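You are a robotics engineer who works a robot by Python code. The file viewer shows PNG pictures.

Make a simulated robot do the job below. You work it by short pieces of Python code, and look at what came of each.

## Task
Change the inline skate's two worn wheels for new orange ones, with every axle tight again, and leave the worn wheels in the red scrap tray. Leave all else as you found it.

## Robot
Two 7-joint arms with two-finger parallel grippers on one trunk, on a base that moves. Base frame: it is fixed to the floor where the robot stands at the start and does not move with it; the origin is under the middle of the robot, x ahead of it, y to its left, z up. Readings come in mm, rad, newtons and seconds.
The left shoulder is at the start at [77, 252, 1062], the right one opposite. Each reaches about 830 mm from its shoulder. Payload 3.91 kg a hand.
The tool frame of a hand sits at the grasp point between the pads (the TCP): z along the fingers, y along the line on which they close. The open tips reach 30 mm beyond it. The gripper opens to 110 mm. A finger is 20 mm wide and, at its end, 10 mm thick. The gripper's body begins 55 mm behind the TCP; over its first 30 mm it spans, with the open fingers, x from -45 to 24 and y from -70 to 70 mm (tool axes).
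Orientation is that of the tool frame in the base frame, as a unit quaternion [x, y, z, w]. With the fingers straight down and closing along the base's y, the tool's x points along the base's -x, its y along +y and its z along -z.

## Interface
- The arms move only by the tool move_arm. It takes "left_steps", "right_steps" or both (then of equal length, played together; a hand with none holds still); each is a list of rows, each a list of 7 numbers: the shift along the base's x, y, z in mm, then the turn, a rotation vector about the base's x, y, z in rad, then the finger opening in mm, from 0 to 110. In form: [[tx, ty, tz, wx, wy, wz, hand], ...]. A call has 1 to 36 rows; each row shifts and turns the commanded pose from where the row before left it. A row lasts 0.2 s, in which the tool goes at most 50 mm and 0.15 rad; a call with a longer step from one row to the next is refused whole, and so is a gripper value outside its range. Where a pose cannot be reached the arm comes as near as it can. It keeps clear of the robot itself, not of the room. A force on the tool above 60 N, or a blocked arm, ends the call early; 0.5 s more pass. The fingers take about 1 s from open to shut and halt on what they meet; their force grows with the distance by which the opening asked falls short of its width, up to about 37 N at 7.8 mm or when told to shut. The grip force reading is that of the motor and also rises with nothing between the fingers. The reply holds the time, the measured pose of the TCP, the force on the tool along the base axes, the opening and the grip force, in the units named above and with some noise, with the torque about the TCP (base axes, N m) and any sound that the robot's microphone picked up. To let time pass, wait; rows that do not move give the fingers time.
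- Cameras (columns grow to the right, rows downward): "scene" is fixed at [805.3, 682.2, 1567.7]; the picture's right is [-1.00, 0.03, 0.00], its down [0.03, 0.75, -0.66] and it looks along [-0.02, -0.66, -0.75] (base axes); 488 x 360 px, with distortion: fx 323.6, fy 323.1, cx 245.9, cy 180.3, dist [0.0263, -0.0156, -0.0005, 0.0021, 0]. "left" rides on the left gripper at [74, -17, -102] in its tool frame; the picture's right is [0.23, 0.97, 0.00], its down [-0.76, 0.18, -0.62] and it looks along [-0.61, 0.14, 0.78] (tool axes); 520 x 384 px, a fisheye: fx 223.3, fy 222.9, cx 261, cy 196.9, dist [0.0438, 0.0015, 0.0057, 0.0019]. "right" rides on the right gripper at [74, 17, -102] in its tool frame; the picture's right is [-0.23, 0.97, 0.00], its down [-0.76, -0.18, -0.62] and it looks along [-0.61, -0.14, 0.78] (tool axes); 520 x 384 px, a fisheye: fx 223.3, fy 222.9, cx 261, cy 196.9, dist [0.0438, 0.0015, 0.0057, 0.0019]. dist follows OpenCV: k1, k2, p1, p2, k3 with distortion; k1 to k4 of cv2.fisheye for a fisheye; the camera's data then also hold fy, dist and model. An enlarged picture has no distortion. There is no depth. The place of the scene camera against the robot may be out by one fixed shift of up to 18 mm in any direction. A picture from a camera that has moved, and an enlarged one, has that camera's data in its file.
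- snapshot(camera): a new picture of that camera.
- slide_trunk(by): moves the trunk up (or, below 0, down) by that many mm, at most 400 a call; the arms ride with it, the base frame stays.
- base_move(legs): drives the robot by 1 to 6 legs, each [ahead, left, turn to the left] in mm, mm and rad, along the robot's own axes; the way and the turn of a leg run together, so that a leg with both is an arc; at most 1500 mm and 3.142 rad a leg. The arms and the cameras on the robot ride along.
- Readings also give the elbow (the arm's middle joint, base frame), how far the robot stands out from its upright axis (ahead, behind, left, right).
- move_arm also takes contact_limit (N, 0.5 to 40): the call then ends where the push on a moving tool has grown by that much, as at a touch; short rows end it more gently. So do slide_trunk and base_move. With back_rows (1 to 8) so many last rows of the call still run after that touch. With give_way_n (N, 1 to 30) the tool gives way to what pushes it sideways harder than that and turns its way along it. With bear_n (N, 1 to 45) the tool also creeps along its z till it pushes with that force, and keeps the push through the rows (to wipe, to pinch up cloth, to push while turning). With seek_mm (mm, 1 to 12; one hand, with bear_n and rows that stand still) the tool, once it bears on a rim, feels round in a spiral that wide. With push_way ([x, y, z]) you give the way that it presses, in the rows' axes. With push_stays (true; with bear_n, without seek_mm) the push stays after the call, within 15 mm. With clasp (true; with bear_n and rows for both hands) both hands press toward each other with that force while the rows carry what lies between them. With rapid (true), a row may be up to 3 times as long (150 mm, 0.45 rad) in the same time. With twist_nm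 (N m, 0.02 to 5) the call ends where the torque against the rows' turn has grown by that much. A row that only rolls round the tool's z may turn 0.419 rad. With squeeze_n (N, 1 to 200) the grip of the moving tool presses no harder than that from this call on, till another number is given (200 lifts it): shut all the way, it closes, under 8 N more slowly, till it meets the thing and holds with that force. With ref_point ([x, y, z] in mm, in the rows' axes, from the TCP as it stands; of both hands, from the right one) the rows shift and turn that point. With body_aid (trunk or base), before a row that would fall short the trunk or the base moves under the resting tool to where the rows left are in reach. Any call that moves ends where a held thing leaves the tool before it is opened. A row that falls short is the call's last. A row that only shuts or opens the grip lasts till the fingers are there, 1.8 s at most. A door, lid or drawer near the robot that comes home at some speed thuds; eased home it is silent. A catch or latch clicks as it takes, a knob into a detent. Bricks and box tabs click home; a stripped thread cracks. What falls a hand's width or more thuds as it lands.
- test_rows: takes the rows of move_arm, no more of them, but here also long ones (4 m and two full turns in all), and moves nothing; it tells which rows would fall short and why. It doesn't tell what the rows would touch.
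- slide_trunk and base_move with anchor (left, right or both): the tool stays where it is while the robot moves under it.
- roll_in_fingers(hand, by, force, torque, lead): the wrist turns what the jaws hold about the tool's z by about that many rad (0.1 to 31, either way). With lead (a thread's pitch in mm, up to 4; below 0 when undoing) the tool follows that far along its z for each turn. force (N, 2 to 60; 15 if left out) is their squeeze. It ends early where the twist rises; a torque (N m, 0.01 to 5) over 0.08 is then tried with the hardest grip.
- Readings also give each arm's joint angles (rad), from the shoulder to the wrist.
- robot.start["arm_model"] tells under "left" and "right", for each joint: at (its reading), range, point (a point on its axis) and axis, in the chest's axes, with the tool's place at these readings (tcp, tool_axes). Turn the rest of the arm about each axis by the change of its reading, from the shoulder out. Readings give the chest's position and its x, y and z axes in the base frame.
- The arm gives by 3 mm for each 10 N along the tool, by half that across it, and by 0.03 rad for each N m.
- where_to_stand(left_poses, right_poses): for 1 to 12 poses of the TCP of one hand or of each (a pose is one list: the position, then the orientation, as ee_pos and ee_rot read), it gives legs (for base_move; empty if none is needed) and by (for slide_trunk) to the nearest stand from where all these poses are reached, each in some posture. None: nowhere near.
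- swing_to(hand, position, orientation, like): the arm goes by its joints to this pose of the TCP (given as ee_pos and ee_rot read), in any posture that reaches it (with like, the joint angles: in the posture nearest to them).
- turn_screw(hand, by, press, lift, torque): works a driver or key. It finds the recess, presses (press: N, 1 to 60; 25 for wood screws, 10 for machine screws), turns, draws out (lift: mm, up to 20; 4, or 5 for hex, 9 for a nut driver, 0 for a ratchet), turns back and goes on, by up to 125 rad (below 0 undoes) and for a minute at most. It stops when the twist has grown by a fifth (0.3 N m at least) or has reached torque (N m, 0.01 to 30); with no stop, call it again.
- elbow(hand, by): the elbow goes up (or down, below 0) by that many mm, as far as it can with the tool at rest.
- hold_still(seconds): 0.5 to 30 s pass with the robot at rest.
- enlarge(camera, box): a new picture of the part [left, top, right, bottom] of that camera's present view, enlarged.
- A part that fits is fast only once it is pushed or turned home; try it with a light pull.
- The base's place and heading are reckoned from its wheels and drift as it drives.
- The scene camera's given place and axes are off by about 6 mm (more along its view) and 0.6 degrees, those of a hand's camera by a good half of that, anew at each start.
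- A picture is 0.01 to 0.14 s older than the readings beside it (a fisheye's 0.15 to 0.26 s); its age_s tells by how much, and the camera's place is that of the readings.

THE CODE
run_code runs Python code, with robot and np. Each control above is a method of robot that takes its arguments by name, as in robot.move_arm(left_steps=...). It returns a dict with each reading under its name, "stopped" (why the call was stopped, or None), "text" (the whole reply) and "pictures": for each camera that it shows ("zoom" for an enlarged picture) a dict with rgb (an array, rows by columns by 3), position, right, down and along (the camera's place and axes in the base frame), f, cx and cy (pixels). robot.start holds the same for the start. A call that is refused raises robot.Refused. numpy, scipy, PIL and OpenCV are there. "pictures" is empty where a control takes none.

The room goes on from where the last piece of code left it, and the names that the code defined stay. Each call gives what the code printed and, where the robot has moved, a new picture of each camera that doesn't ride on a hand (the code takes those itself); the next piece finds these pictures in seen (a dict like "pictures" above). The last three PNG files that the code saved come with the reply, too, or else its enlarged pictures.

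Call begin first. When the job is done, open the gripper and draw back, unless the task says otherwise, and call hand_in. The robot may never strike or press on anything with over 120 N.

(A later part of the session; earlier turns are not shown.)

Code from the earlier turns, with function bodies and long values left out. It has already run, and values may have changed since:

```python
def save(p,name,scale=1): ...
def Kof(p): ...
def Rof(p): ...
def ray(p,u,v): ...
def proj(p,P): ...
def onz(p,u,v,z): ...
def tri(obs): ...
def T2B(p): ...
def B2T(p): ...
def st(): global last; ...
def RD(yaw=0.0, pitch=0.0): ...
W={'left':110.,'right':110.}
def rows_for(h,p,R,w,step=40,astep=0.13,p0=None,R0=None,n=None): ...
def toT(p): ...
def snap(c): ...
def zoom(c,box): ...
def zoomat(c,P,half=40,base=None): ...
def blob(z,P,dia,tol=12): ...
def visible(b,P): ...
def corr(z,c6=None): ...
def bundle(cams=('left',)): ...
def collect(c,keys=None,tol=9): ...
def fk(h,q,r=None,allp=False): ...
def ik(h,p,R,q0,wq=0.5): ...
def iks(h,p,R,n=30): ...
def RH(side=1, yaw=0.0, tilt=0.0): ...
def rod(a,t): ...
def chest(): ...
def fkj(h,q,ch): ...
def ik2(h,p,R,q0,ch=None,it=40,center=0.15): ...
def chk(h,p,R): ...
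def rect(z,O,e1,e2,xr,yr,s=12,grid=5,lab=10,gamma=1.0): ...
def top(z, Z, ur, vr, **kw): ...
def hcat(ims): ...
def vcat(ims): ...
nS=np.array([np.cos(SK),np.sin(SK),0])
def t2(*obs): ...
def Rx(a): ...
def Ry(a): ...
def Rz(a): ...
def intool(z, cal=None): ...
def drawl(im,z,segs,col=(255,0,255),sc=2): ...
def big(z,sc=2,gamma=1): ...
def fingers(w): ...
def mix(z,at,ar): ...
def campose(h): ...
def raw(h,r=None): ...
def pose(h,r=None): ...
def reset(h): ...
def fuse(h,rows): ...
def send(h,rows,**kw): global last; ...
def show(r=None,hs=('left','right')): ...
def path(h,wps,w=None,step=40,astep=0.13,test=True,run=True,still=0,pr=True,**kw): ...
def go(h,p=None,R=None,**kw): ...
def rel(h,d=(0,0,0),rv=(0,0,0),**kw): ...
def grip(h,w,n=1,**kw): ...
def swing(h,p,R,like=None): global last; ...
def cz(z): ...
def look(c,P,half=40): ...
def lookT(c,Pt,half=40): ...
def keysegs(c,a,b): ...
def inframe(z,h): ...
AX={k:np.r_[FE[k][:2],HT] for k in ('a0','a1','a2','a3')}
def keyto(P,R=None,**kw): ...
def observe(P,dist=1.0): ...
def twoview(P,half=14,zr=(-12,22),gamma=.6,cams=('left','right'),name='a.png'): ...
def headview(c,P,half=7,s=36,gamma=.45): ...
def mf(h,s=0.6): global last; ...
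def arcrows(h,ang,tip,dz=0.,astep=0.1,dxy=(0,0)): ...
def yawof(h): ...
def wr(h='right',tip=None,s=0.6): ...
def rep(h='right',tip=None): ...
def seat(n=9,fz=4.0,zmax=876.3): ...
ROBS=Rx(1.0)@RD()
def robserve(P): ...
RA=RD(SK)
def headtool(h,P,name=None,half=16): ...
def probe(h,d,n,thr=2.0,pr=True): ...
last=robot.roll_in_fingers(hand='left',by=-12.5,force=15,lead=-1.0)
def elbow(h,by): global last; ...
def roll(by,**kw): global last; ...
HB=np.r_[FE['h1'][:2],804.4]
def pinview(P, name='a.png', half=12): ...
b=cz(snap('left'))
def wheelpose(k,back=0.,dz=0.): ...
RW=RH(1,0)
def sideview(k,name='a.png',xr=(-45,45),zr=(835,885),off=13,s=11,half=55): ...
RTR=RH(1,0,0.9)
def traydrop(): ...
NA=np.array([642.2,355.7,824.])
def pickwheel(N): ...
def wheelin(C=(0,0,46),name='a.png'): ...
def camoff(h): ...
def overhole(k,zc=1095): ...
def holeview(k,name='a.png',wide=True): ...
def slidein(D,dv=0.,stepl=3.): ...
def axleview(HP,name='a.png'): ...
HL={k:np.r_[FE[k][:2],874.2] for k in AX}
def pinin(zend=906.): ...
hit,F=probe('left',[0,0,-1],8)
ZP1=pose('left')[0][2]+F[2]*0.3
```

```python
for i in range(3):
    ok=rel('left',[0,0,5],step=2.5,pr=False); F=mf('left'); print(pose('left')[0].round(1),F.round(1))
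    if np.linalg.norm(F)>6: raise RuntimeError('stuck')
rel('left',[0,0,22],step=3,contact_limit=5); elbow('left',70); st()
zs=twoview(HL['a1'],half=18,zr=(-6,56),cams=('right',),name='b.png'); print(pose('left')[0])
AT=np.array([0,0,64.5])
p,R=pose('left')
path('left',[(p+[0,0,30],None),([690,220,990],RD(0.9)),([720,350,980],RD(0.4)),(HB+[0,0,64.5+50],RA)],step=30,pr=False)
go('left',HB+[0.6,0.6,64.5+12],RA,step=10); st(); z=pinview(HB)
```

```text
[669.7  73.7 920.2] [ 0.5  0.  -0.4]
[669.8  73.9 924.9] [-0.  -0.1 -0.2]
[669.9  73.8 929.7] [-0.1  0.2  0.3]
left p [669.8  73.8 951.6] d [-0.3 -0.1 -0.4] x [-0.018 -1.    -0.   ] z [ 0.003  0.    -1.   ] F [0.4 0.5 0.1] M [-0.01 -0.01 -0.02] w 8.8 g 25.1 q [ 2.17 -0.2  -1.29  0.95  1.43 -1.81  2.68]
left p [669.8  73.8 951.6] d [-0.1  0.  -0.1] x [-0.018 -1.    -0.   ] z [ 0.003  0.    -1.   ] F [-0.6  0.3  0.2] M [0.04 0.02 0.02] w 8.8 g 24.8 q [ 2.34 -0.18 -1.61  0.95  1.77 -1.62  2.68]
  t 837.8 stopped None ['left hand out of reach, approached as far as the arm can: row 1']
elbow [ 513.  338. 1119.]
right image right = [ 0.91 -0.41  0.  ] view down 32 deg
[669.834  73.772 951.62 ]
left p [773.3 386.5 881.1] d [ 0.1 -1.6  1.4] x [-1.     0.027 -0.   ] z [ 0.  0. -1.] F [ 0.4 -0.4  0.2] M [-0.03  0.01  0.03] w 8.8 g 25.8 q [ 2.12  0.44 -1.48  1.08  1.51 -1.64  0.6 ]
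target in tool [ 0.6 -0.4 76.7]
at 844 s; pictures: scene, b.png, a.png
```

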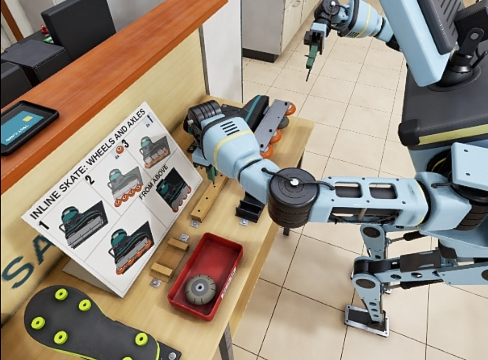

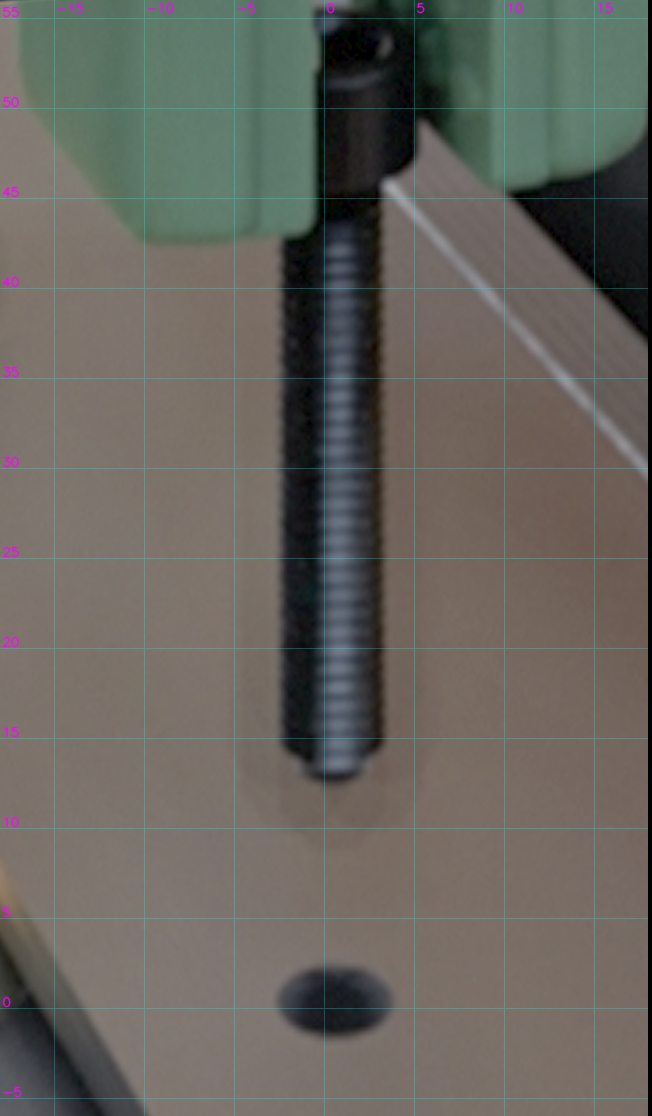

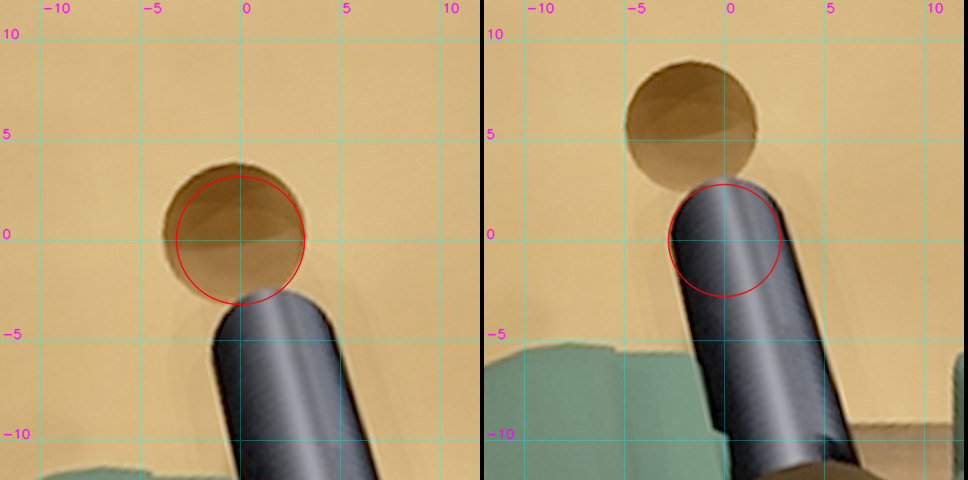

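```python
rel('left',[0,-0.4,-9],step=3,pr=False)
hit,F=probe('left',[0,0,-2],16,thr=2.0,pr=False); show(hs=('left',)); print(F,'tip z',(pose('left')[0]+pose('left')[1]@AT).round(1))
assert hit and (pose('left')[0]+pose('left')[1]@AT)[2]<784
rel('left',[0,0,F[2]*0.3],pr=False); AXP=pose('left'); grip('left',26,n=1)
rel('left',[0,0,60],step=10,pr=False); st(); save(lookT('left',[0,0,80],40),'b.png')
go('right',[600,-200,1060],ROBS,pr=False)
path('left',[([720,350,970],RA),([650,220,990],RD()),([600,150,990],RH(1,-.4)),([565,130,930],RH(1,-.4))],w=44)
elbow('left',-200)
```

```text
left p [772.9 386.  844.7] d [0.1 0.2 1.1] x [-1.     0.025 -0.001] z [ 0.001  0.002 -1.   ] F [-0.6 -0.1  4.4] M [ 0.03  0.03 -0.01] w 8.8 g 24.9 q [ 2.09  0.44 -1.53  1.08  1.52 -1.57  0.6 ]
[-0.389  0.386  3.64 ] tip z [773.  386.2 780.2]
left p [772.9 386.1 845.8] d [-0.2  0.7 -0.6] x [-1.     0.025 -0.001] z [ 0.001  0.002 -1.   ] F [ 0.5 -0.1  0.1] M [ 0.02 -0.07 -0.01] w 25.8 g 0.1 q [ 2.09  0.44 -1.53  1.08  1.52 -1.57  0.6 ]
left p [565.  130.1 929.7] d [-0.3  0.8 -1.5] x [0.415 0.91  0.   ] z [ 0.91  -0.415 -0.   ] F [0.3 0.3 0. ] M [ 0.    0.09 -0.02] w 43.8 g 0.1 q [ 2.39  0.02 -2.25  2.29 -0.1  -1.78  0.69]
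left p [565.  130.1 929.7] d [-1.1  0.7  0.4] x [0.415 0.91  0.   ] z [ 0.91  -0.415 -0.   ] F [-0.5 -1.   0. ] M [-0.01  0.02  0.01] w 43.8 g 0.1 q [ 1.74  0.31 -1.73  2.29 -0.46 -1.56 -0.04]
elbow [491. 502. 930.]
at 873 s; pictures: scene, b.png
```

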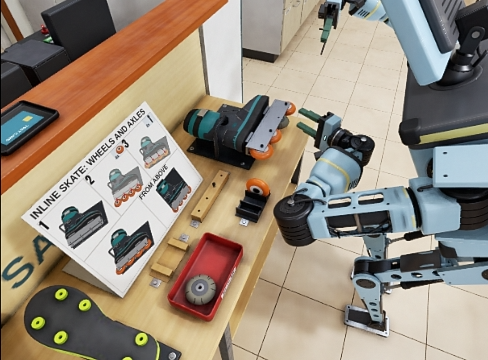

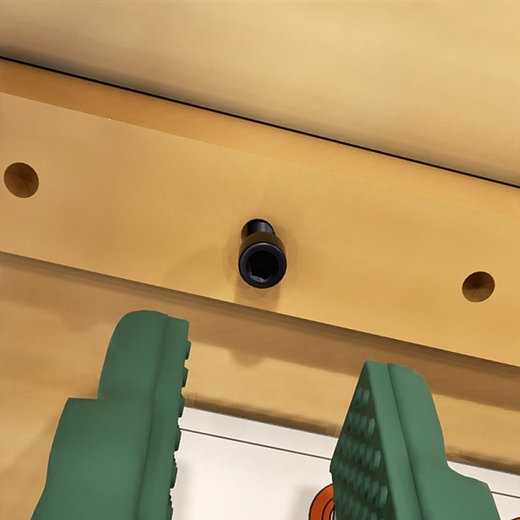

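```python
elbow('left',-70)
ZW=858.2
path('left',[([568,100,880],RH(1,-.25)),(wheelpose('a1',45),RW)],step=20); print(B2T(last['left_elbow']))
go('left',wheelpose('a1',26),RW,step=8); st()
z=sideview('a1'); save(z,'b.png',2)
```

```text
left p [565.  130.1 929.7] d [-1.2  0.6 -0.1] x [0.415 0.91  0.   ] z [ 0.91  -0.415 -0.   ] F [-0.5 -0.6 -0.2] M [-0.    0.03  0.  ] w 43.8 g 0.1 q [ 1.47  0.33 -1.51  2.29 -0.55 -1.43 -0.28]
elbow [450. 504. 865.]
left p [579.1  76.3 858.3] d [-0.6  0.5  0.3] x [ 0.026  1.    -0.   ] z [ 1.    -0.026 -0.   ] F [ 0.8 -0.1  0.8] M [0.02 0.02 0.01] w 43.8 g 0.0 q [ 1.3  -0.03 -1.55  1.8  -0.83 -1.71 -0.21]
[415.74  385.549 821.1  ]
left p [598.1  75.6 858.3] d [-0.2 -0.7  0.4] x [0.027 1.    0.   ] z [ 1.    -0.027  0.   ] F [ 1.  -0.7  0. ] M [-0.05  0.01  0.01] w 43.8 g 0.0 q [ 1.32 -0.03 -1.53  1.76 -0.82 -1.66 -0.19]
at 877 s; pictures: scene, a.png, b.png
```

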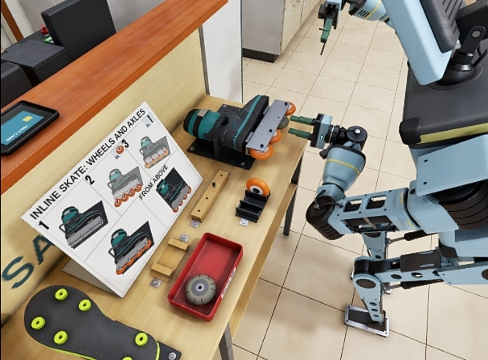

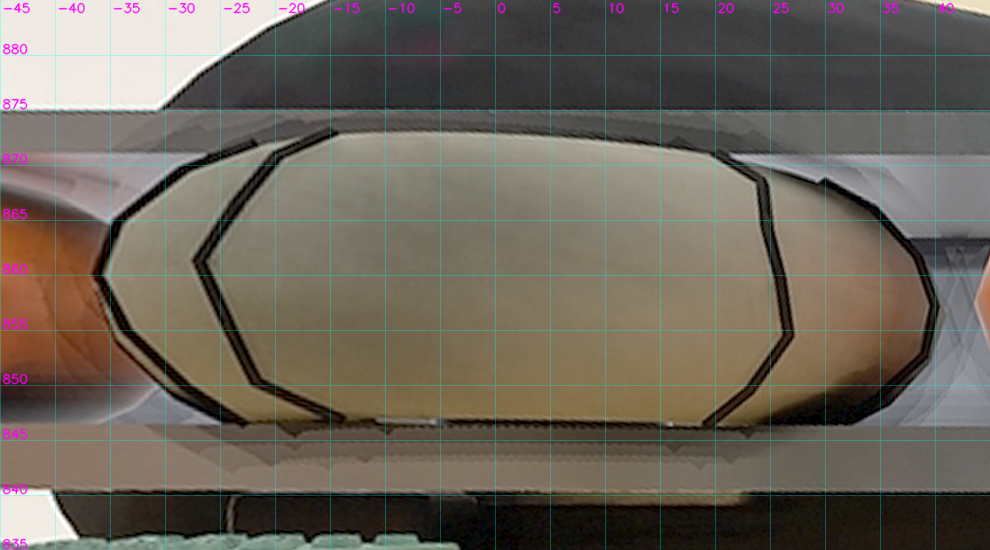

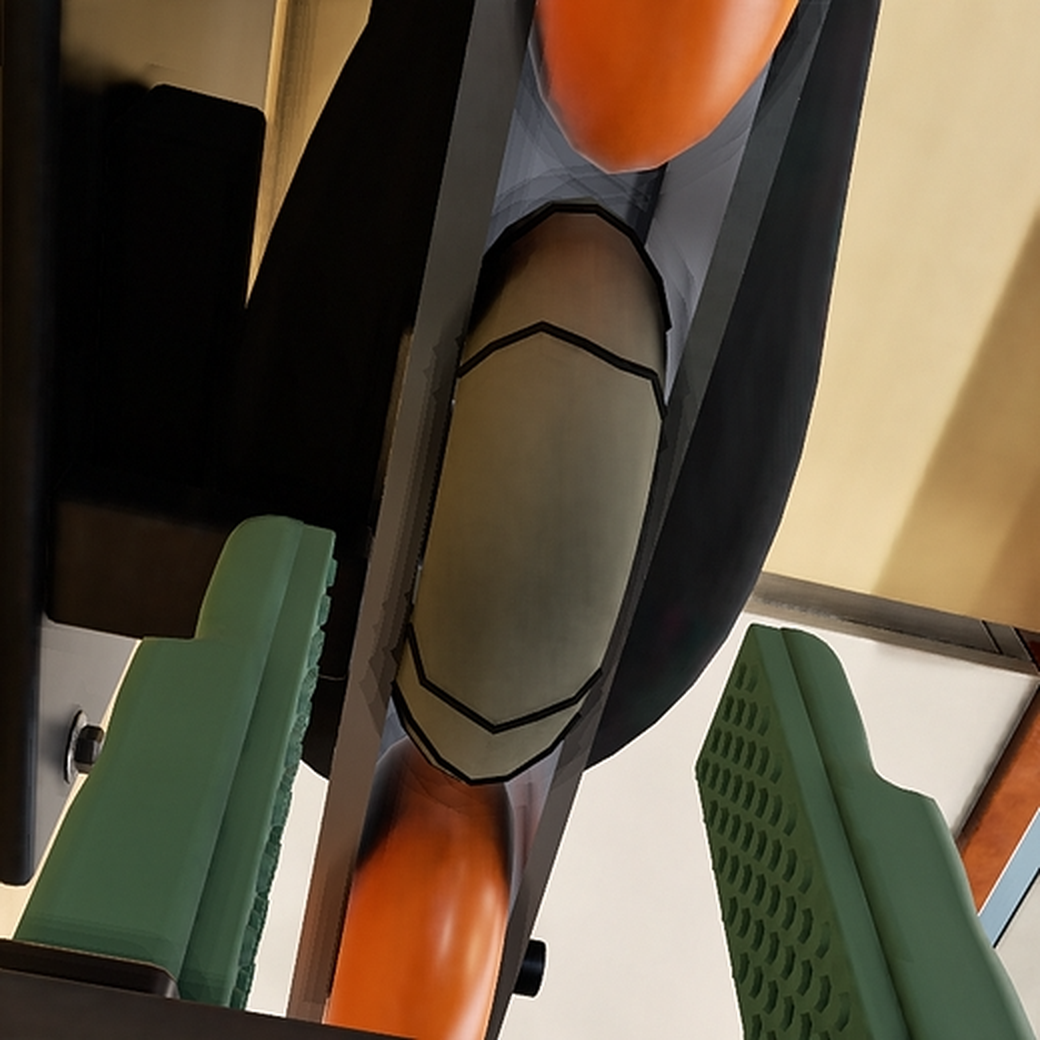

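```python
ZW=858.5
go('left',wheelpose('a1',25),RW,w=32,still=3,pr=False)
go('left',wheelpose('a1',0),RW,step=4,contact_limit=4)
grip('left',0,n=2,squeeze_n=25); print(mf('left')); WG1=pose('left')
rel('left',-nS*8,step=2,contact_limit=5); print(mf('left'))
rel('left',-nS*58,step=5,contact_limit=5); print(mf('left')); wheelin((0,0,45))
```

```text
left p [624.1  75.3 858.3] d [-0.2  1.8 -1.2] x [0.027 1.    0.   ] z [ 1.    -0.027 -0.   ] F [-0.6  0.5 -1.1] M [-0.02 -0.02 -0.01] w 31.8 g 0.0 q [ 1.34 -0.02 -1.49  1.71 -0.79 -1.6  -0.17]
left p [624.1  75.3 858.3] d [-0.2  1.7 -1. ] x [0.027 1.    0.   ] z [ 1.    -0.027 -0.   ] F [ 1.1 -0.2 -0.6] M [-0.01 -0.06  0.  ] w 23.7 g 22.4 q [ 1.34 -0.02 -1.49  1.7  -0.79 -1.6  -0.17]
[0.105 0.407 0.05 ]
left p [616.1  75.5 858.3] d [-0.   0.3  0.1] x [0.026 1.    0.   ] z [ 1.    -0.026 -0.001] F [-0.   0.1 -0.9] M [ 0.03  0.09 -0.03] w 23.7 g 22.2 q [ 1.35 -0.03 -1.51  1.72 -0.78 -1.62 -0.17]
[ 0.003 -0.031 -0.05 ]
left p [558.   77.1 858.2] d [-0.9 -0.3 -0.5] x [0.026 1.    0.001] z [ 1.    -0.026 -0.001] F [ 0.4  1.  -0.8] M [-0.    0.01  0.02] w 23.7 g 22.6 q [ 1.27 -0.04 -1.57  1.84 -0.88 -1.74 -0.24]
[0.15  0.132 0.47 ]
at 887 s; pictures: scene, a.png
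```

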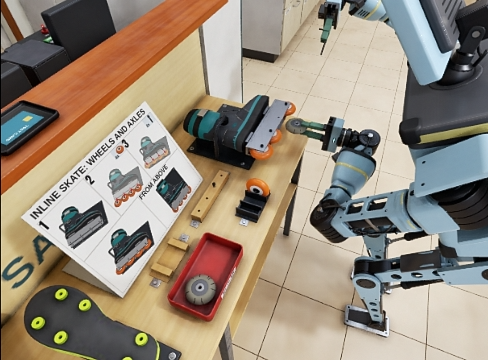

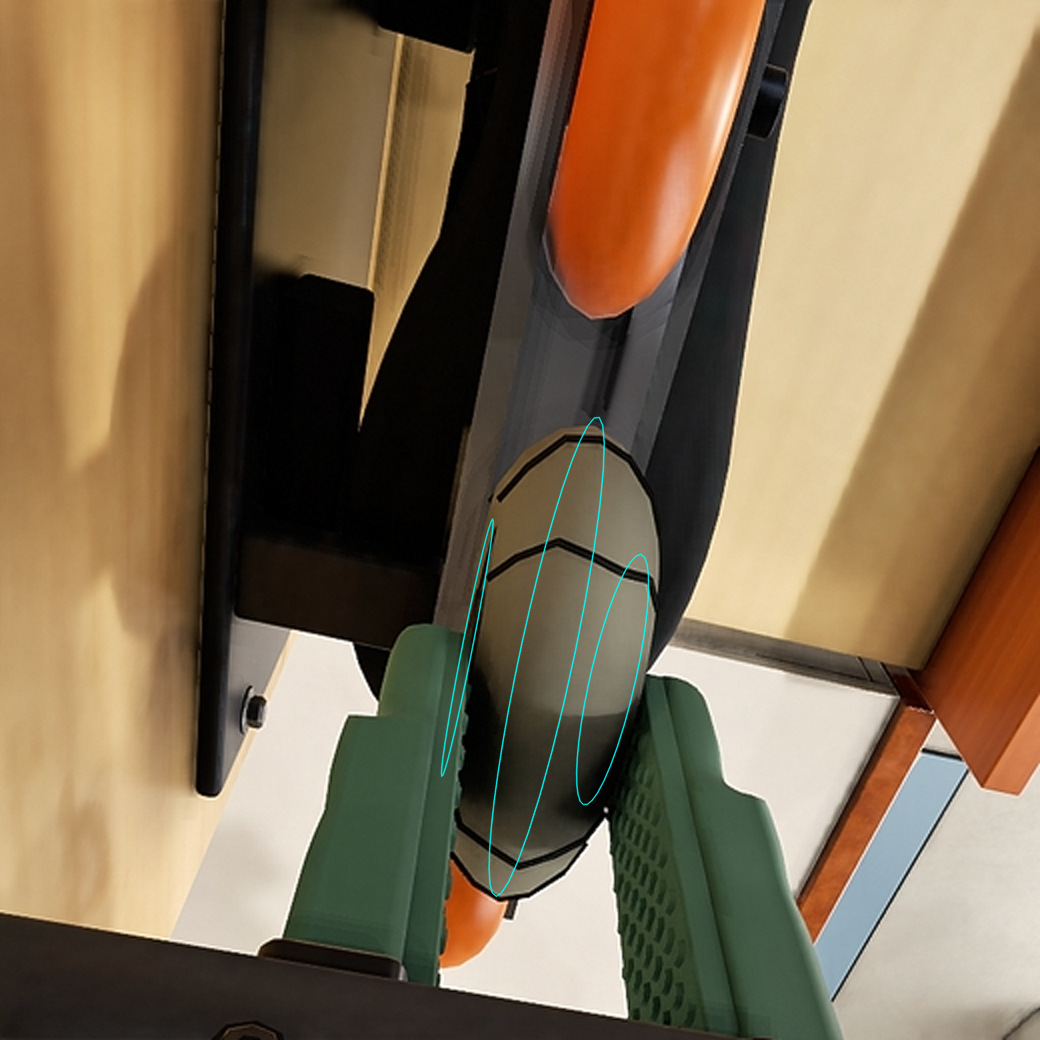

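```python
path('left',[([558,77,910],RH(1,0,0.15)),([575,250,955],RH(1,0,0.6)),([630,400,970],RTR),([654,606,940],RTR)],step=30); print(B2T(last['left_elbow']))
go('left',[654,606,880],RTR,step=15); st()
b=cz(snap('left')); save(top(b,800,(590,750),(530,770),s=4,grid=10,lab=20),'c.png')
```

```text
TEST 21 left hand would fall short: row 10, 11, 12, 13, 14, 18 (row 10: the arm would meet the robot's body; short by 23.0 mm and 0.052 rad; another posture of the arm reaches the last pose; with body_aid the robot looks for a place from which the rows are in reach)
Traceback (most recent call last):
  File "code81", line 2, in <module>
    path('left',[([558,77,910],RH(1,0,0.15)),([575,250,955],RH(1,0,0.6)),([630,400,970],RTR),([654,606,940],RTR)],step=30); print(B2T(last['left_elbow']))
    ~~~~^^^^^^^^^^^^^^^^^^^^^^^^^^^^^^^^^^^^^^^^^^^^^^^^^^^^^^^^^^^^^^^^^^^^^^^^^^^^^^^^^^^^^^^^^^^^^^^^^^^^^^^^^^^^^^^^^^
  File "code28", line 39, in path
    if 'every row' not in t: print('TEST',len(rows),t[:500]); raise RuntimeError('not in reach')
                                                              ^^^^^^^^^^^^^^^^^^^^^^^^^^^^^^^^^^
RuntimeError: not in reach
at 887 s; pictures: scene
```

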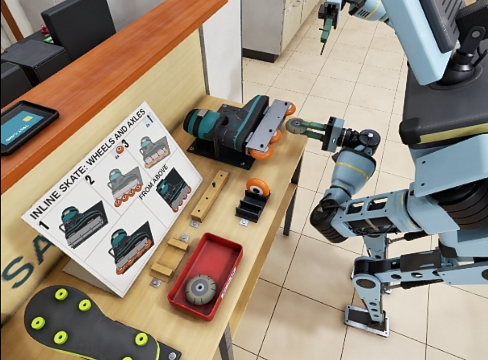

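```python
path('left',[([558,77,915],RH(1,0,0.1)),([610,100,965],RH(1,-0.1,0.4))],step=30); elbow('left',100)
path('left',[([640,260,985],RH(1,-0.1,0.8)),([645,400,975],RTR),([654,606,940],RTR)],step=30); print(B2T(last['left_elbow']))
go('left',[654,606,880],RTR,step=15); st()
b=cz(snap('left')); save(top(b,800,(590,750),(530,770),s=4,grid=10,lab=20),'c.png')
```

```text
left p [610.1 100.2 965. ] d [ 0.5  0.9 -0.1] x [0.128 0.992 0.   ] z [ 0.914 -0.117 -0.389] F [ 1.  -0.6 -0.9] M [-0.01  0.07 -0.03] w 23.7 g 22.0 q [ 1.29 -0.15 -1.02  2.04 -0.38 -1.8  -0.8 ]
left p [610.1 100.2 965. ] d [0.  0.7 0.5] x [0.128 0.992 0.   ] z [ 0.914 -0.117 -0.389] F [-0.1  0.3 -0.6] M [ 0.02  0.08 -0.01] w 23.7 g 22.3 q [ 1.69  0.02 -1.3   2.04 -0.01 -1.89 -0.33]
elbow [497. 403. 924.]
left p [653.8 606.  939.9] d [-1.   0.3 -0.6] x [0.027 1.    0.   ] z [ 0.621 -0.016 -0.783] F [-0.1  0.4 -1. ] M [0.01 0.03 0.03] w 23.7 g 22.2 q [ 1.52  1.4  -0.81  2.03  1.19 -1.18 -0.98]
[ 266.017  747.944 1034.   ]
left p [654.  605.9 879.8] d [ 0.1 -0.3 -1.3] x [0.027 1.    0.   ] z [ 0.621 -0.017 -0.784] F [ 0.3  0.7 -1.8] M [-0.    0.03  0.02] w 23.7 g 21.8 q [ 1.4   1.4  -0.87  2.03  1.07 -1.04 -0.92]
at 895 s; pictures: scene, c.png
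```

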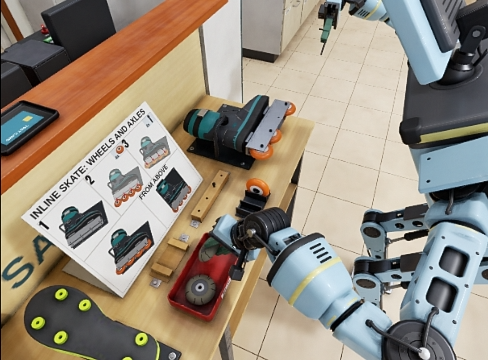

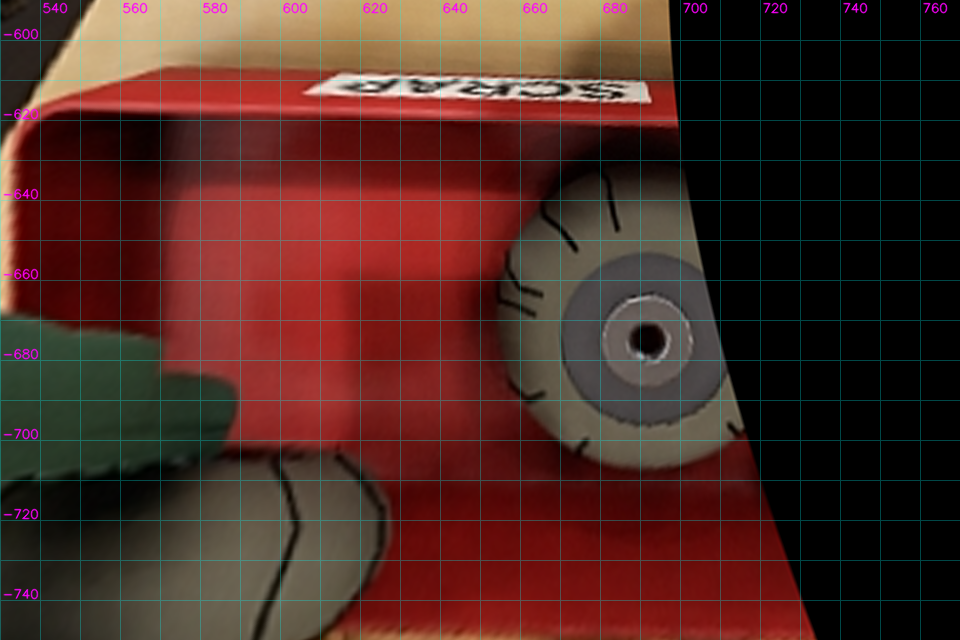

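```python
rel('left',[0,1,0],pr=False); traydrop()
path('left',[([660,540,960],RD(-0.8)),([660,420,950],RA)],w=44,pr=False); elbow('left',40)
pickwheel(NA+[0,0.4,0])
```

```text
left p [653.8 605.6 853.3] d [0. 0. 0.] x [0.026 1.    0.003] z [ 0.621 -0.014 -0.784] F [-0.1  0.7  1. ] M [-0.01 -0.06  0.04] w 23.7 g 22.1 q [ 1.34  1.4  -0.89  2.01  1.01 -0.97 -0.9 ]
  t 898.6 stopped stopped in row 12 (left hand): the force on the tool changed by as much as was asked; the commanded pose now lies on the row's line, as far along as the tool got ["stopped in row 12 (left hand): the force on the tool changed by as much as was asked; the commanded pose now lies on the row's line, as far along as the tool got"]
[-0.239 -0.029  0.47 ] [653.819 605.62  853.3  ]
left p [653.8 605.6 853.3] d [ 0.4  1.3 -1.9] x [0.026 1.    0.003] z [ 0.621 -0.014 -0.784] F [ 0.1  0.  -0.7] M [ 0.02 -0.01  0.  ] w 39.9 g 0.2 q [ 1.34  1.4  -0.89  2.01  1.02 -0.97 -0.9 ]
left p [631.9 607.5 879.4] d [-0.2  1.3 -1.4] x [0.025 1.    0.003] z [ 0.619 -0.013 -0.785] F [-0.4  0.9  0.4] M [ 0.03 -0.02 -0.01] w 39.9 g 0.0 q [ 1.35  1.48 -0.86  2.09  1.08 -0.99 -0.89]
left p [631.7 607.6 939.1] d [-0.3  0.3 -0.5] x [0.025 1.    0.004] z [ 0.619 -0.013 -0.785] F [1.1 1.3 0.1] M [-0.01  0.02  0.04] w 39.9 g 0.1 q [ 1.45  1.48 -0.76  2.09  1.21 -1.14 -0.96]
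left p [660.4 419.8 949.8] d [-0.5 -0.6 -1.9] x [-1.     0.025 -0.001] z [ 0.001  0.002 -1.   ] F [-0.7  0.   0.1] M [-0.03  0.01 -0.01] w 43.9 g 0.0 q [ 2.29  0.78 -1.59  1.68  1.69 -1.66  0.87]
elbow [ 445.  639. 1107.]
at 912 s; pictures: scene, b.png, a.png
```

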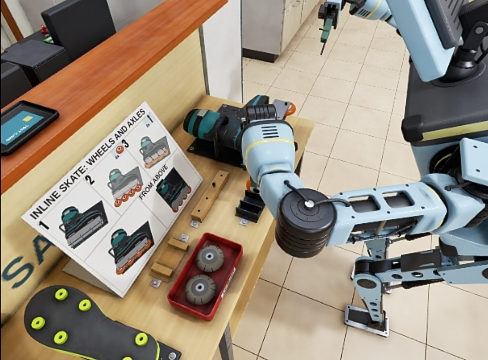

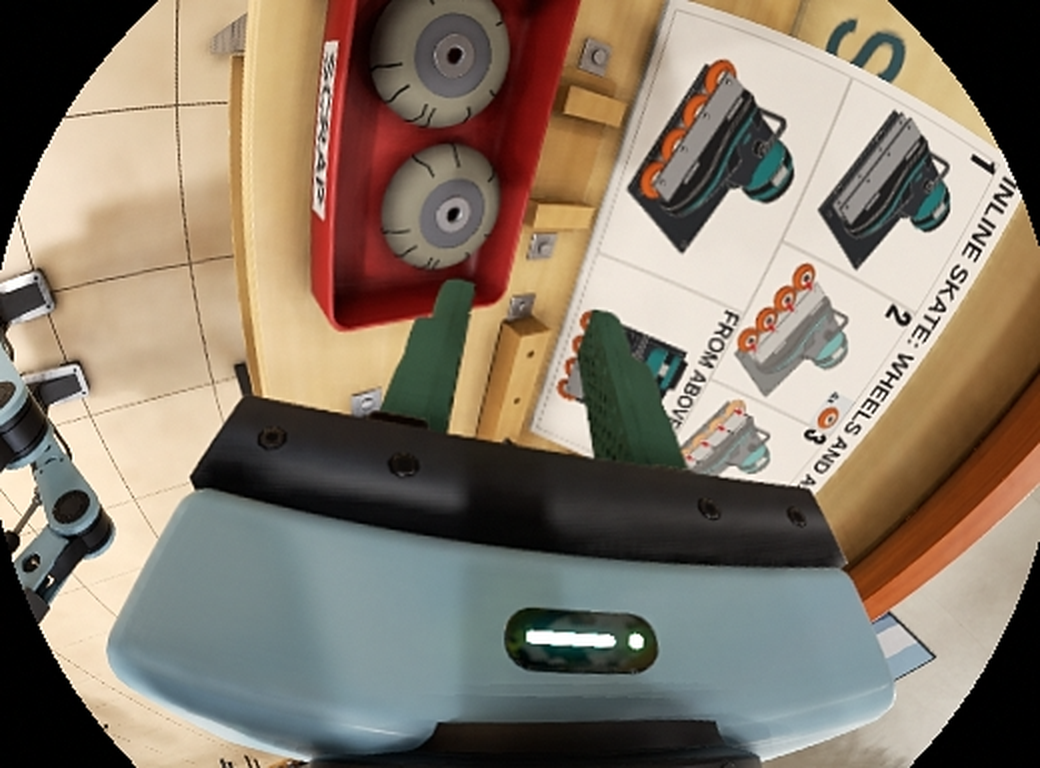

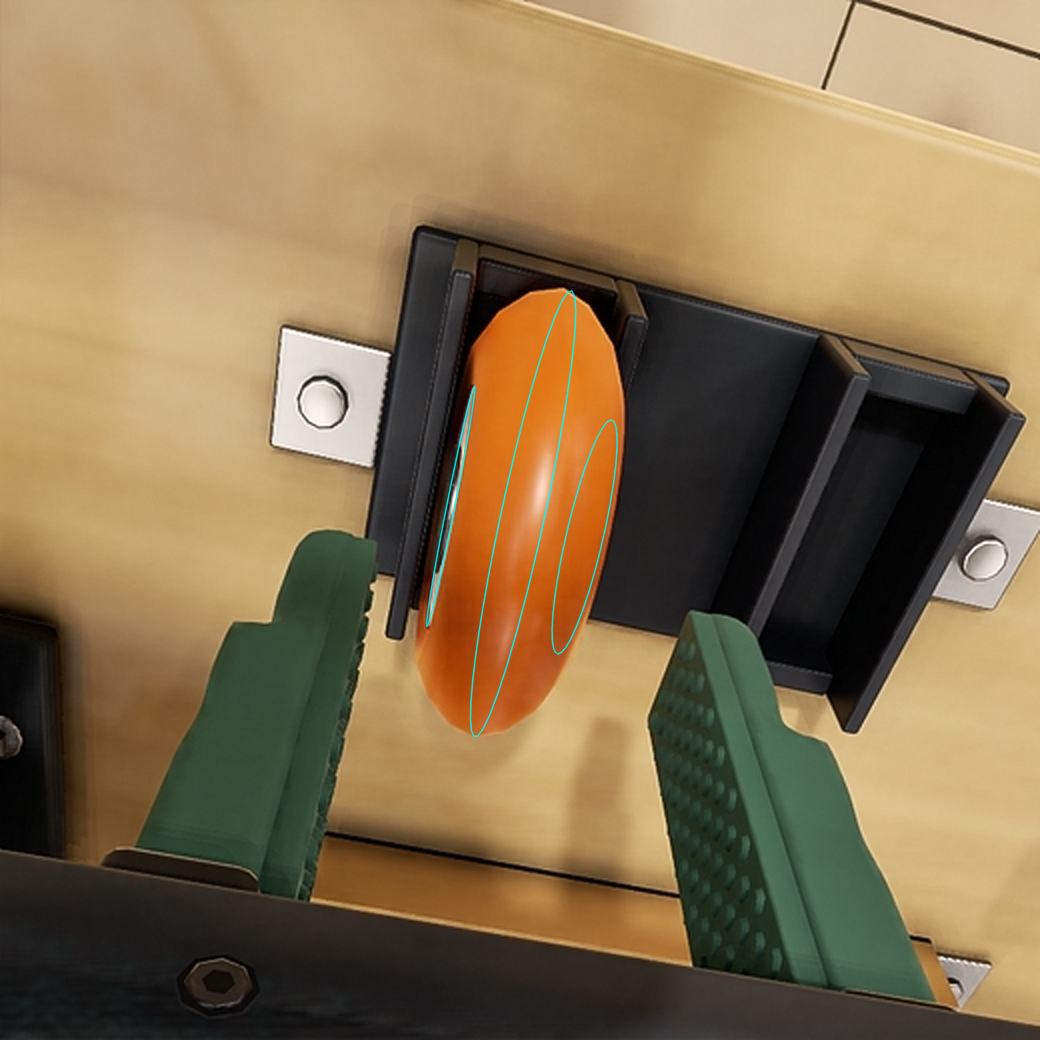

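```python
go('left',NA+[-0.2,0.1,46],RA,step=4,contact_limit=4); grip('left',0,n=2,squeeze_n=30); print(mf('left'))
rel('left',[0,0,40],step=4,contact_limit=5); rel('left',[0,0,85],step=15)
path('left',[([635,230,1005],RD()),([595,140,995],RH(1,-.4)),([558,115,930],RH(1,-.4))],step=30)
elbow('left',-200); elbow('left',-70)
path('left',[([556,85,900],RH(1,-.1)),(wheelpose('a1',66,25),RW),(wheelpose('a1',66),RW)],step=15); print(B2T(last['left_elbow'])); st(); wheelin()
```

```text
left p [642.  355.8 867.8] d [-0.  -0.1 -1. ] x [-1.     0.027 -0.001] z [ 0.001  0.    -1.   ] F [-0.4  0.2 -0.1] M [ 0.   -0.01  0.  ] w 43.9 g 0.1 q [ 2.15  0.68 -1.63  1.76  1.57 -1.52  1.05]
left p [642.  355.8 867.8] d [-0.  -0.3 -1. ] x [-1.     0.027 -0.001] z [ 0.001  0.    -1.   ] F [-0.1 -0.5 -0.5] M [ 0.01 -0.05  0.  ] w 24.0 g 28.7 q [ 2.15  0.68 -1.63  1.76  1.57 -1.52  1.05]
[ 0.124 -0.208 -0.26 ]
left p [641.8 356.  907.7] d [-1.   1.  -0.8] x [-1.     0.027 -0.001] z [ 0.001  0.001 -1.   ] F [ 1.  -0.7 -0.8] M [-0.01 -0.    0.04] w 24.0 g 28.1 q [ 2.25  0.68 -1.62  1.77  1.66 -1.57  1.05]
left p [641.6 356.1 992.7] d [-1.3  0.7  0.3] x [-1.     0.027 -0.002] z [ 0.002  0.001 -1.   ] F [ 0.3 -0.4 -1.1] M [-0.   -0.02  0.06] w 24.0 g 28.1 q [ 2.39  0.66 -1.56  1.7   1.79 -1.7   1.03]
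left p [558.2 114.8 930.2] d [ 1.2 -1.2  1.2] x [0.414 0.91  0.   ] z [ 0.91  -0.414 -0.   ] F [ 0.4 -0.6 -1.5] M [0.   0.07 0.02] w 24.0 g 28.3 q [ 2.39 -0.03 -2.22  2.26 -0.05 -1.8   0.68]
left p [558.2 114.8 930.2] d [ 1.4 -0.9  0.9] x [0.414 0.91  0.   ] z [ 0.91  -0.414 -0.   ] F [ 1.1  0.2 -0.7] M [ 0.03 -0.01 -0.01] w 24.0 g 28.2 q [ 1.73  0.26 -1.71  2.27 -0.46 -1.59 -0.07]
elbow [494. 481. 924.]
left p [558.2 114.8 930.2] d [ 1.4 -0.9  0.8] x [0.414 0.91  0.   ] z [ 0.91  -0.414 -0.   ] F [ 0.2  0.6 -1.8] M [ 0.02  0.03 -0.03] w 24.0 g 28.5 q [ 1.45  0.27 -1.5   2.26 -0.56 -1.45 -0.32]
elbow [451. 483. 854.]
left p [558.   76.6 858.6] d [-1.2 -0.8  0.7] x [0.027 1.    0.   ] z [ 1.    -0.027 -0.   ] F [-0.7  0.9 -1.1] M [0.02 0.08 0.  ] w 24.0 g 28.5 q [ 1.24 -0.04 -1.54  1.85 -0.91 -1.72 -0.27]
[401.748 382.335 803.6  ]
at 931 s; pictures: scene, a.png
```

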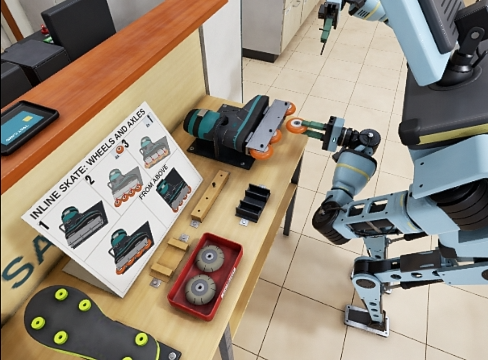

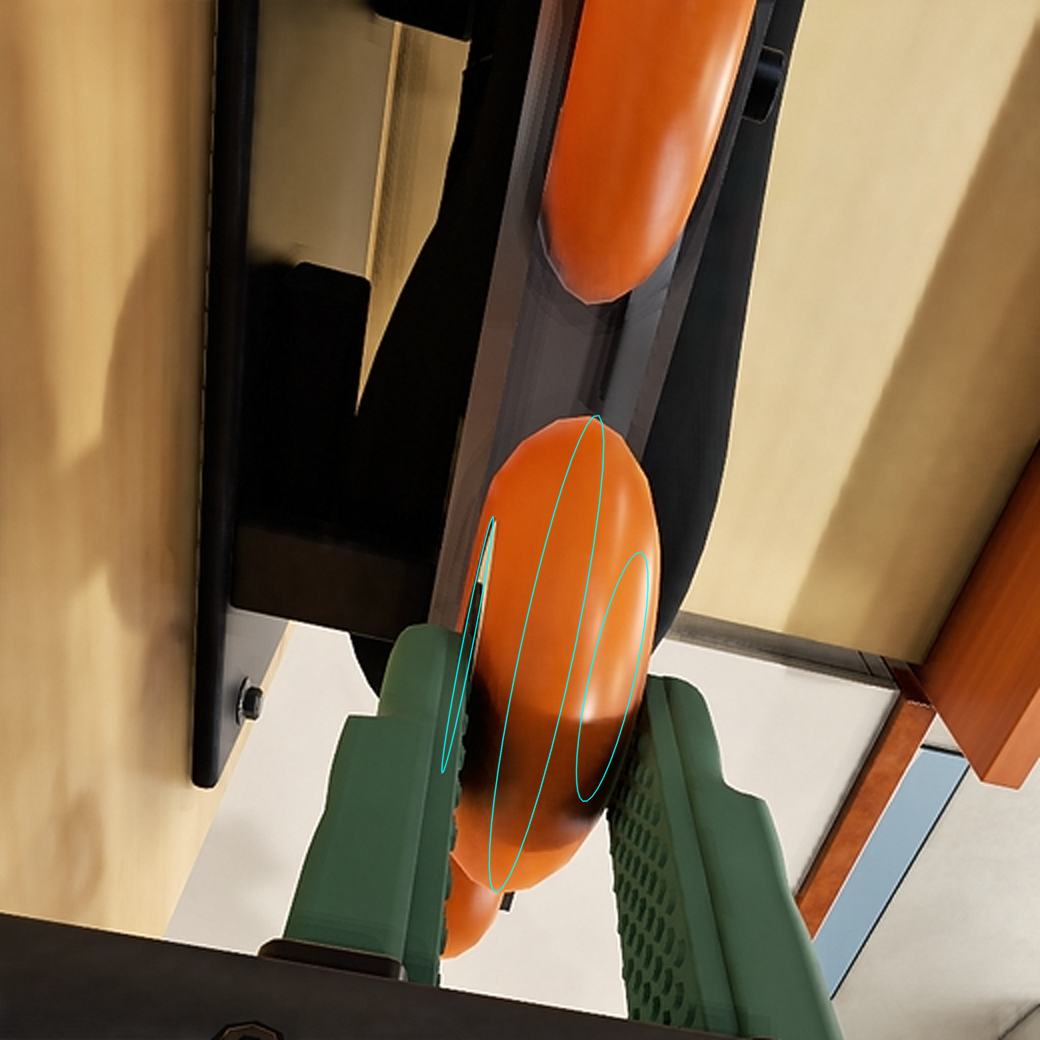

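```python
overhole('a1')
go('left',wheelpose('a1',54),RW,step=4); st()
z=holeview('a1'); print(z['position'])
z=sideview('a1','b.png')
```

```text
right p [652.4  -4.1 990.3] d [-0.7  1.  -2.4] x [-0.001  1.    -0.001] z [ 0.    -0.001 -1.   ] F [ 0.2 -0.1  0.3] M [-0.   -0.04  0.  ] w 4.3 g 36.7 q [ 2.33  0.63 -1.48  1.66 -1.4   1.76 -0.52]
left p [570.2  76.6 858.7] d [0.3 0.8 1. ] x [0.027 1.    0.001] z [ 1.    -0.027 -0.   ] F [ 0.5  1.1 -1. ] M [0.   0.09 0.02] w 24.0 g 28.4 q [ 1.25 -0.03 -1.52  1.83 -0.88 -1.69 -0.26]
[ 668.862   74.119 1093.883]
at 936 s; pictures: scene, a.png, b.png
```

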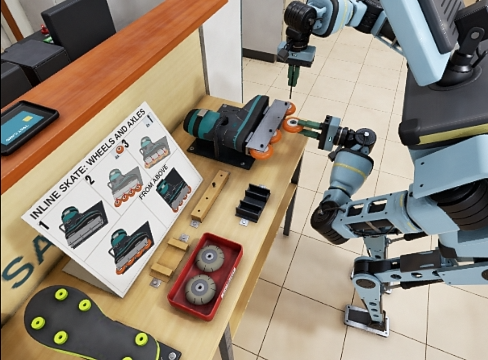

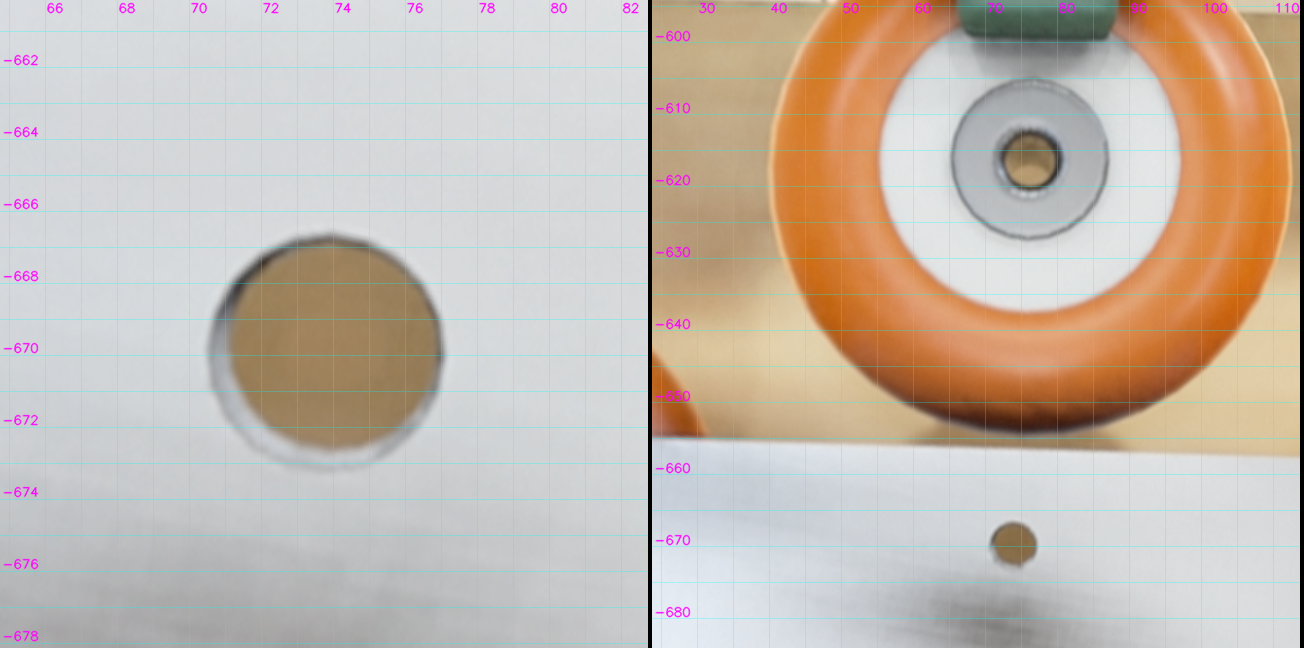

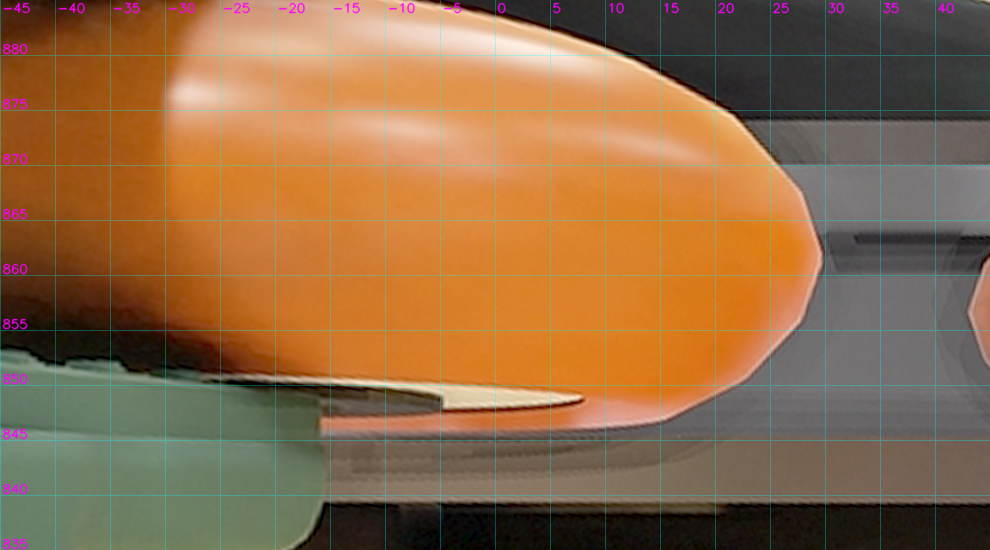

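```python
rel('left',[0,-0.9,-0.6],pr=False)
slidein(52.)
z=holeview('a1')
```

```text
[573.2  75.7 858.3] [-0.4  0.2 -0.9] [-0.03  0.03 -0.01]
[576.   75.6 858.3] [-0.1 -0.2 -1.1] [0.03 0.06 0.  ]
[579.   75.6 858.3] [ 0.1  0.1 -0.9] [-0.04  0.05  0.02]
[581.8  75.6 858.2] [ 0.1 -0.1 -1.4] [0.01 0.06 0.04]
[584.7  75.5 858.4] [-1.6  0.1  1. ] [-0.03 -0.03  0.03]
[587.8  75.5 858.6] [0.  0.1 0.9] [-0.02 -0.03  0.04]
[590.7  75.3 858.9] [-0.1 -0.1  0.2] [ 0.05 -0.02  0.01]
[593.7  75.  859. ] [-0.6 -0.   0.2] [-0.01 -0.01  0.02]
[596.5  75.  859. ] [ 0.3 -0.2 -0.2] [-0.03 -0.01 -0.02]
[599.4  75.  859. ] [-0.6 -0.2 -0.6] [-0.02  0.01  0.01]
[602.2  75.1 859. ] [-0.   0.2 -0.3] [ 0.   -0.03  0.04]
[604.8  75.2 858.9] [-0.6 -0.5  1.4] [-0.04 -0.21 -0.03]
[607.7  75.1 859.1] [-0.3  0.   0.3] [-0.03 -0.05 -0.03]
[610.6  75.1 859.1] [ 0.2 -0.4  0.1] [-0.01 -0.01  0.01]
[613.4  75.1 859.1] [-0.8 -0.5 -0.3] [-0.03 -0.03 -0.04]
[616.5  75.  859.1] [-0.8  0.2 -0.9] [-0.05 -0.04  0.03]
[619.3  75.  858.8] [-1.3 -0.9 -0.9] [-0.02 -0.04 -0.07]
[622.1  74.9 858.8] [-1.5  0.1 -0.6] [-0.06 -0.05  0.03]
at 957 s; pictures: scene, a.png
```

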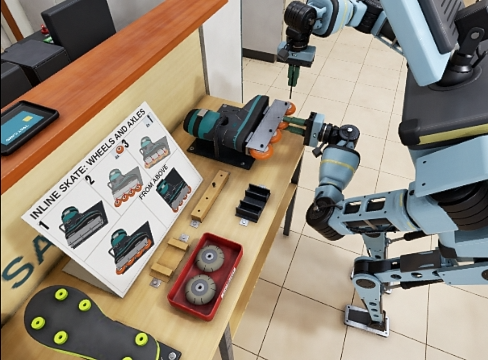

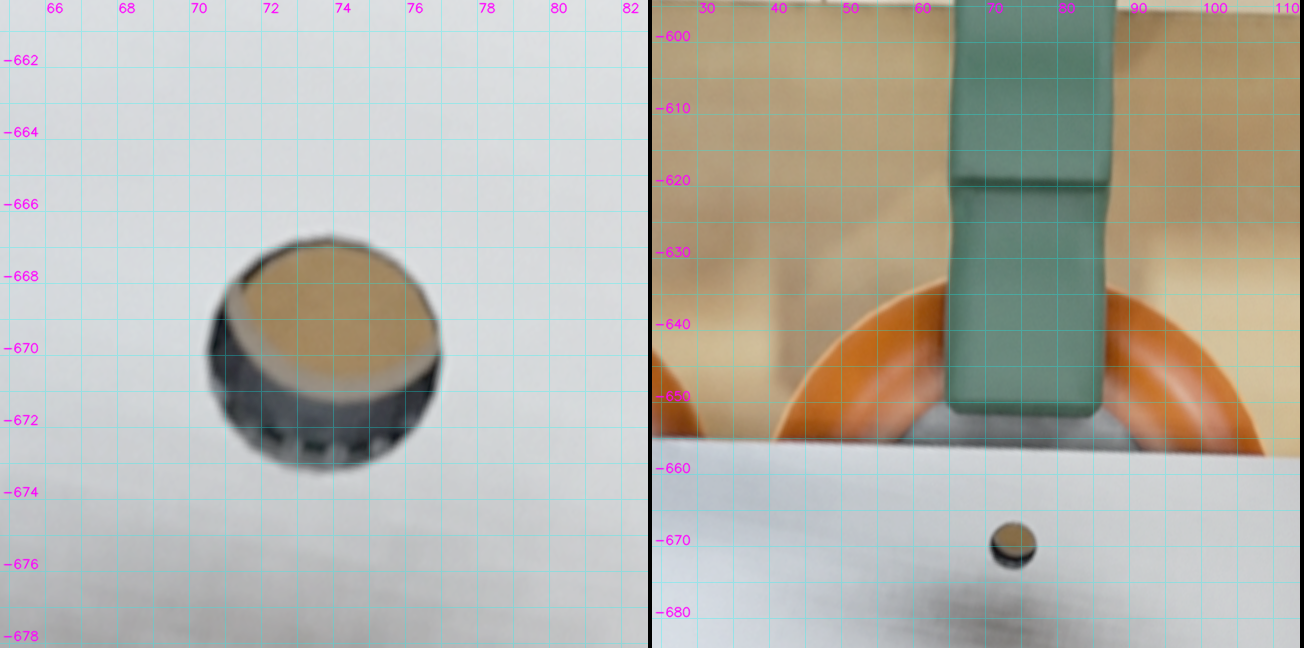

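```python
rel('left',[1.85,-0.45,0],step=1.5,pr=False); print(mf('left'),pose('left')[0]); z=holeview('a1')
```

```text
[-2.034  0.896 -4.41 ] [623.979  74.641 858.787]
at 958 s; pictures: scene, a.png
```

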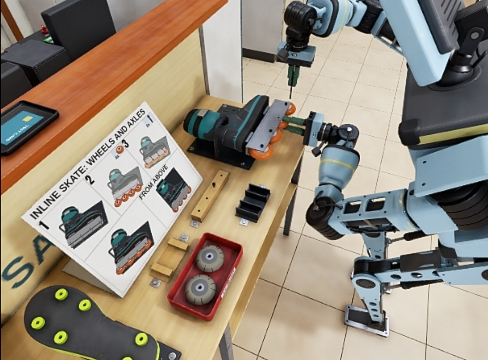

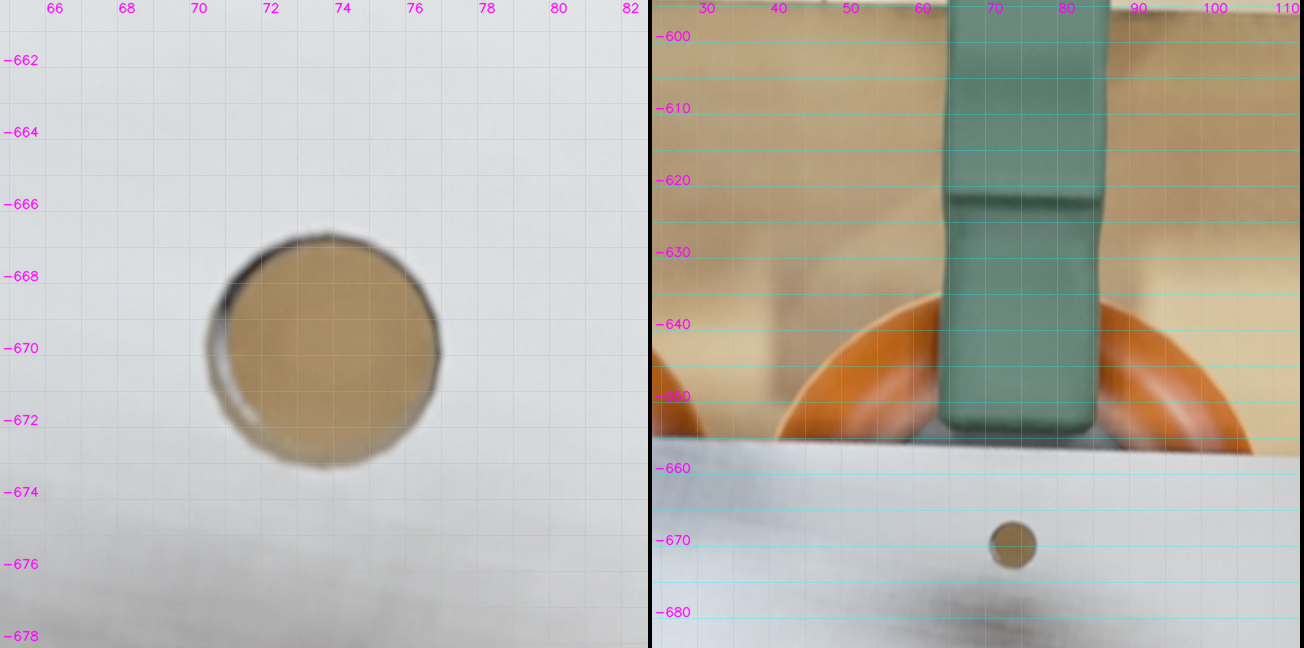

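```python
rel('left',[0,0,-0.5],pr=False); print(mf('left'))
send('left',[[0,0,0,0,0,0,w] for w in (20,20,24,24,28,28,32,32,38,38,42,42)]); W['left']=42.; show(hs=('left',))
rel('left',-nS*50,step=5); z=holeview('a1')
```

```text
[-1.765  1.55  -5.38 ]
left p [624.   74.8 858.3] d [0.1 0.9 0.6] x [0.028 1.    0.002] z [ 1.    -0.028  0.001] F [-0.6  0.2 -0.5] M [-0.   -0.02  0.01] w 41.7 g 0.0 q [ 1.31 -0.03 -1.46  1.71 -0.82 -1.57 -0.2 ]
left p [574.   76.  858.5] d [ 0.2 -1.1  0.9] x [0.028 1.    0.002] z [ 1.    -0.028  0.   ] F [ 0.7 -1.  -0.5] M [0.   0.   0.01] w 41.7 g 0.1 q [ 1.25 -0.04 -1.51  1.82 -0.89 -1.67 -0.26]
at 965 s; pictures: scene, a.png
```

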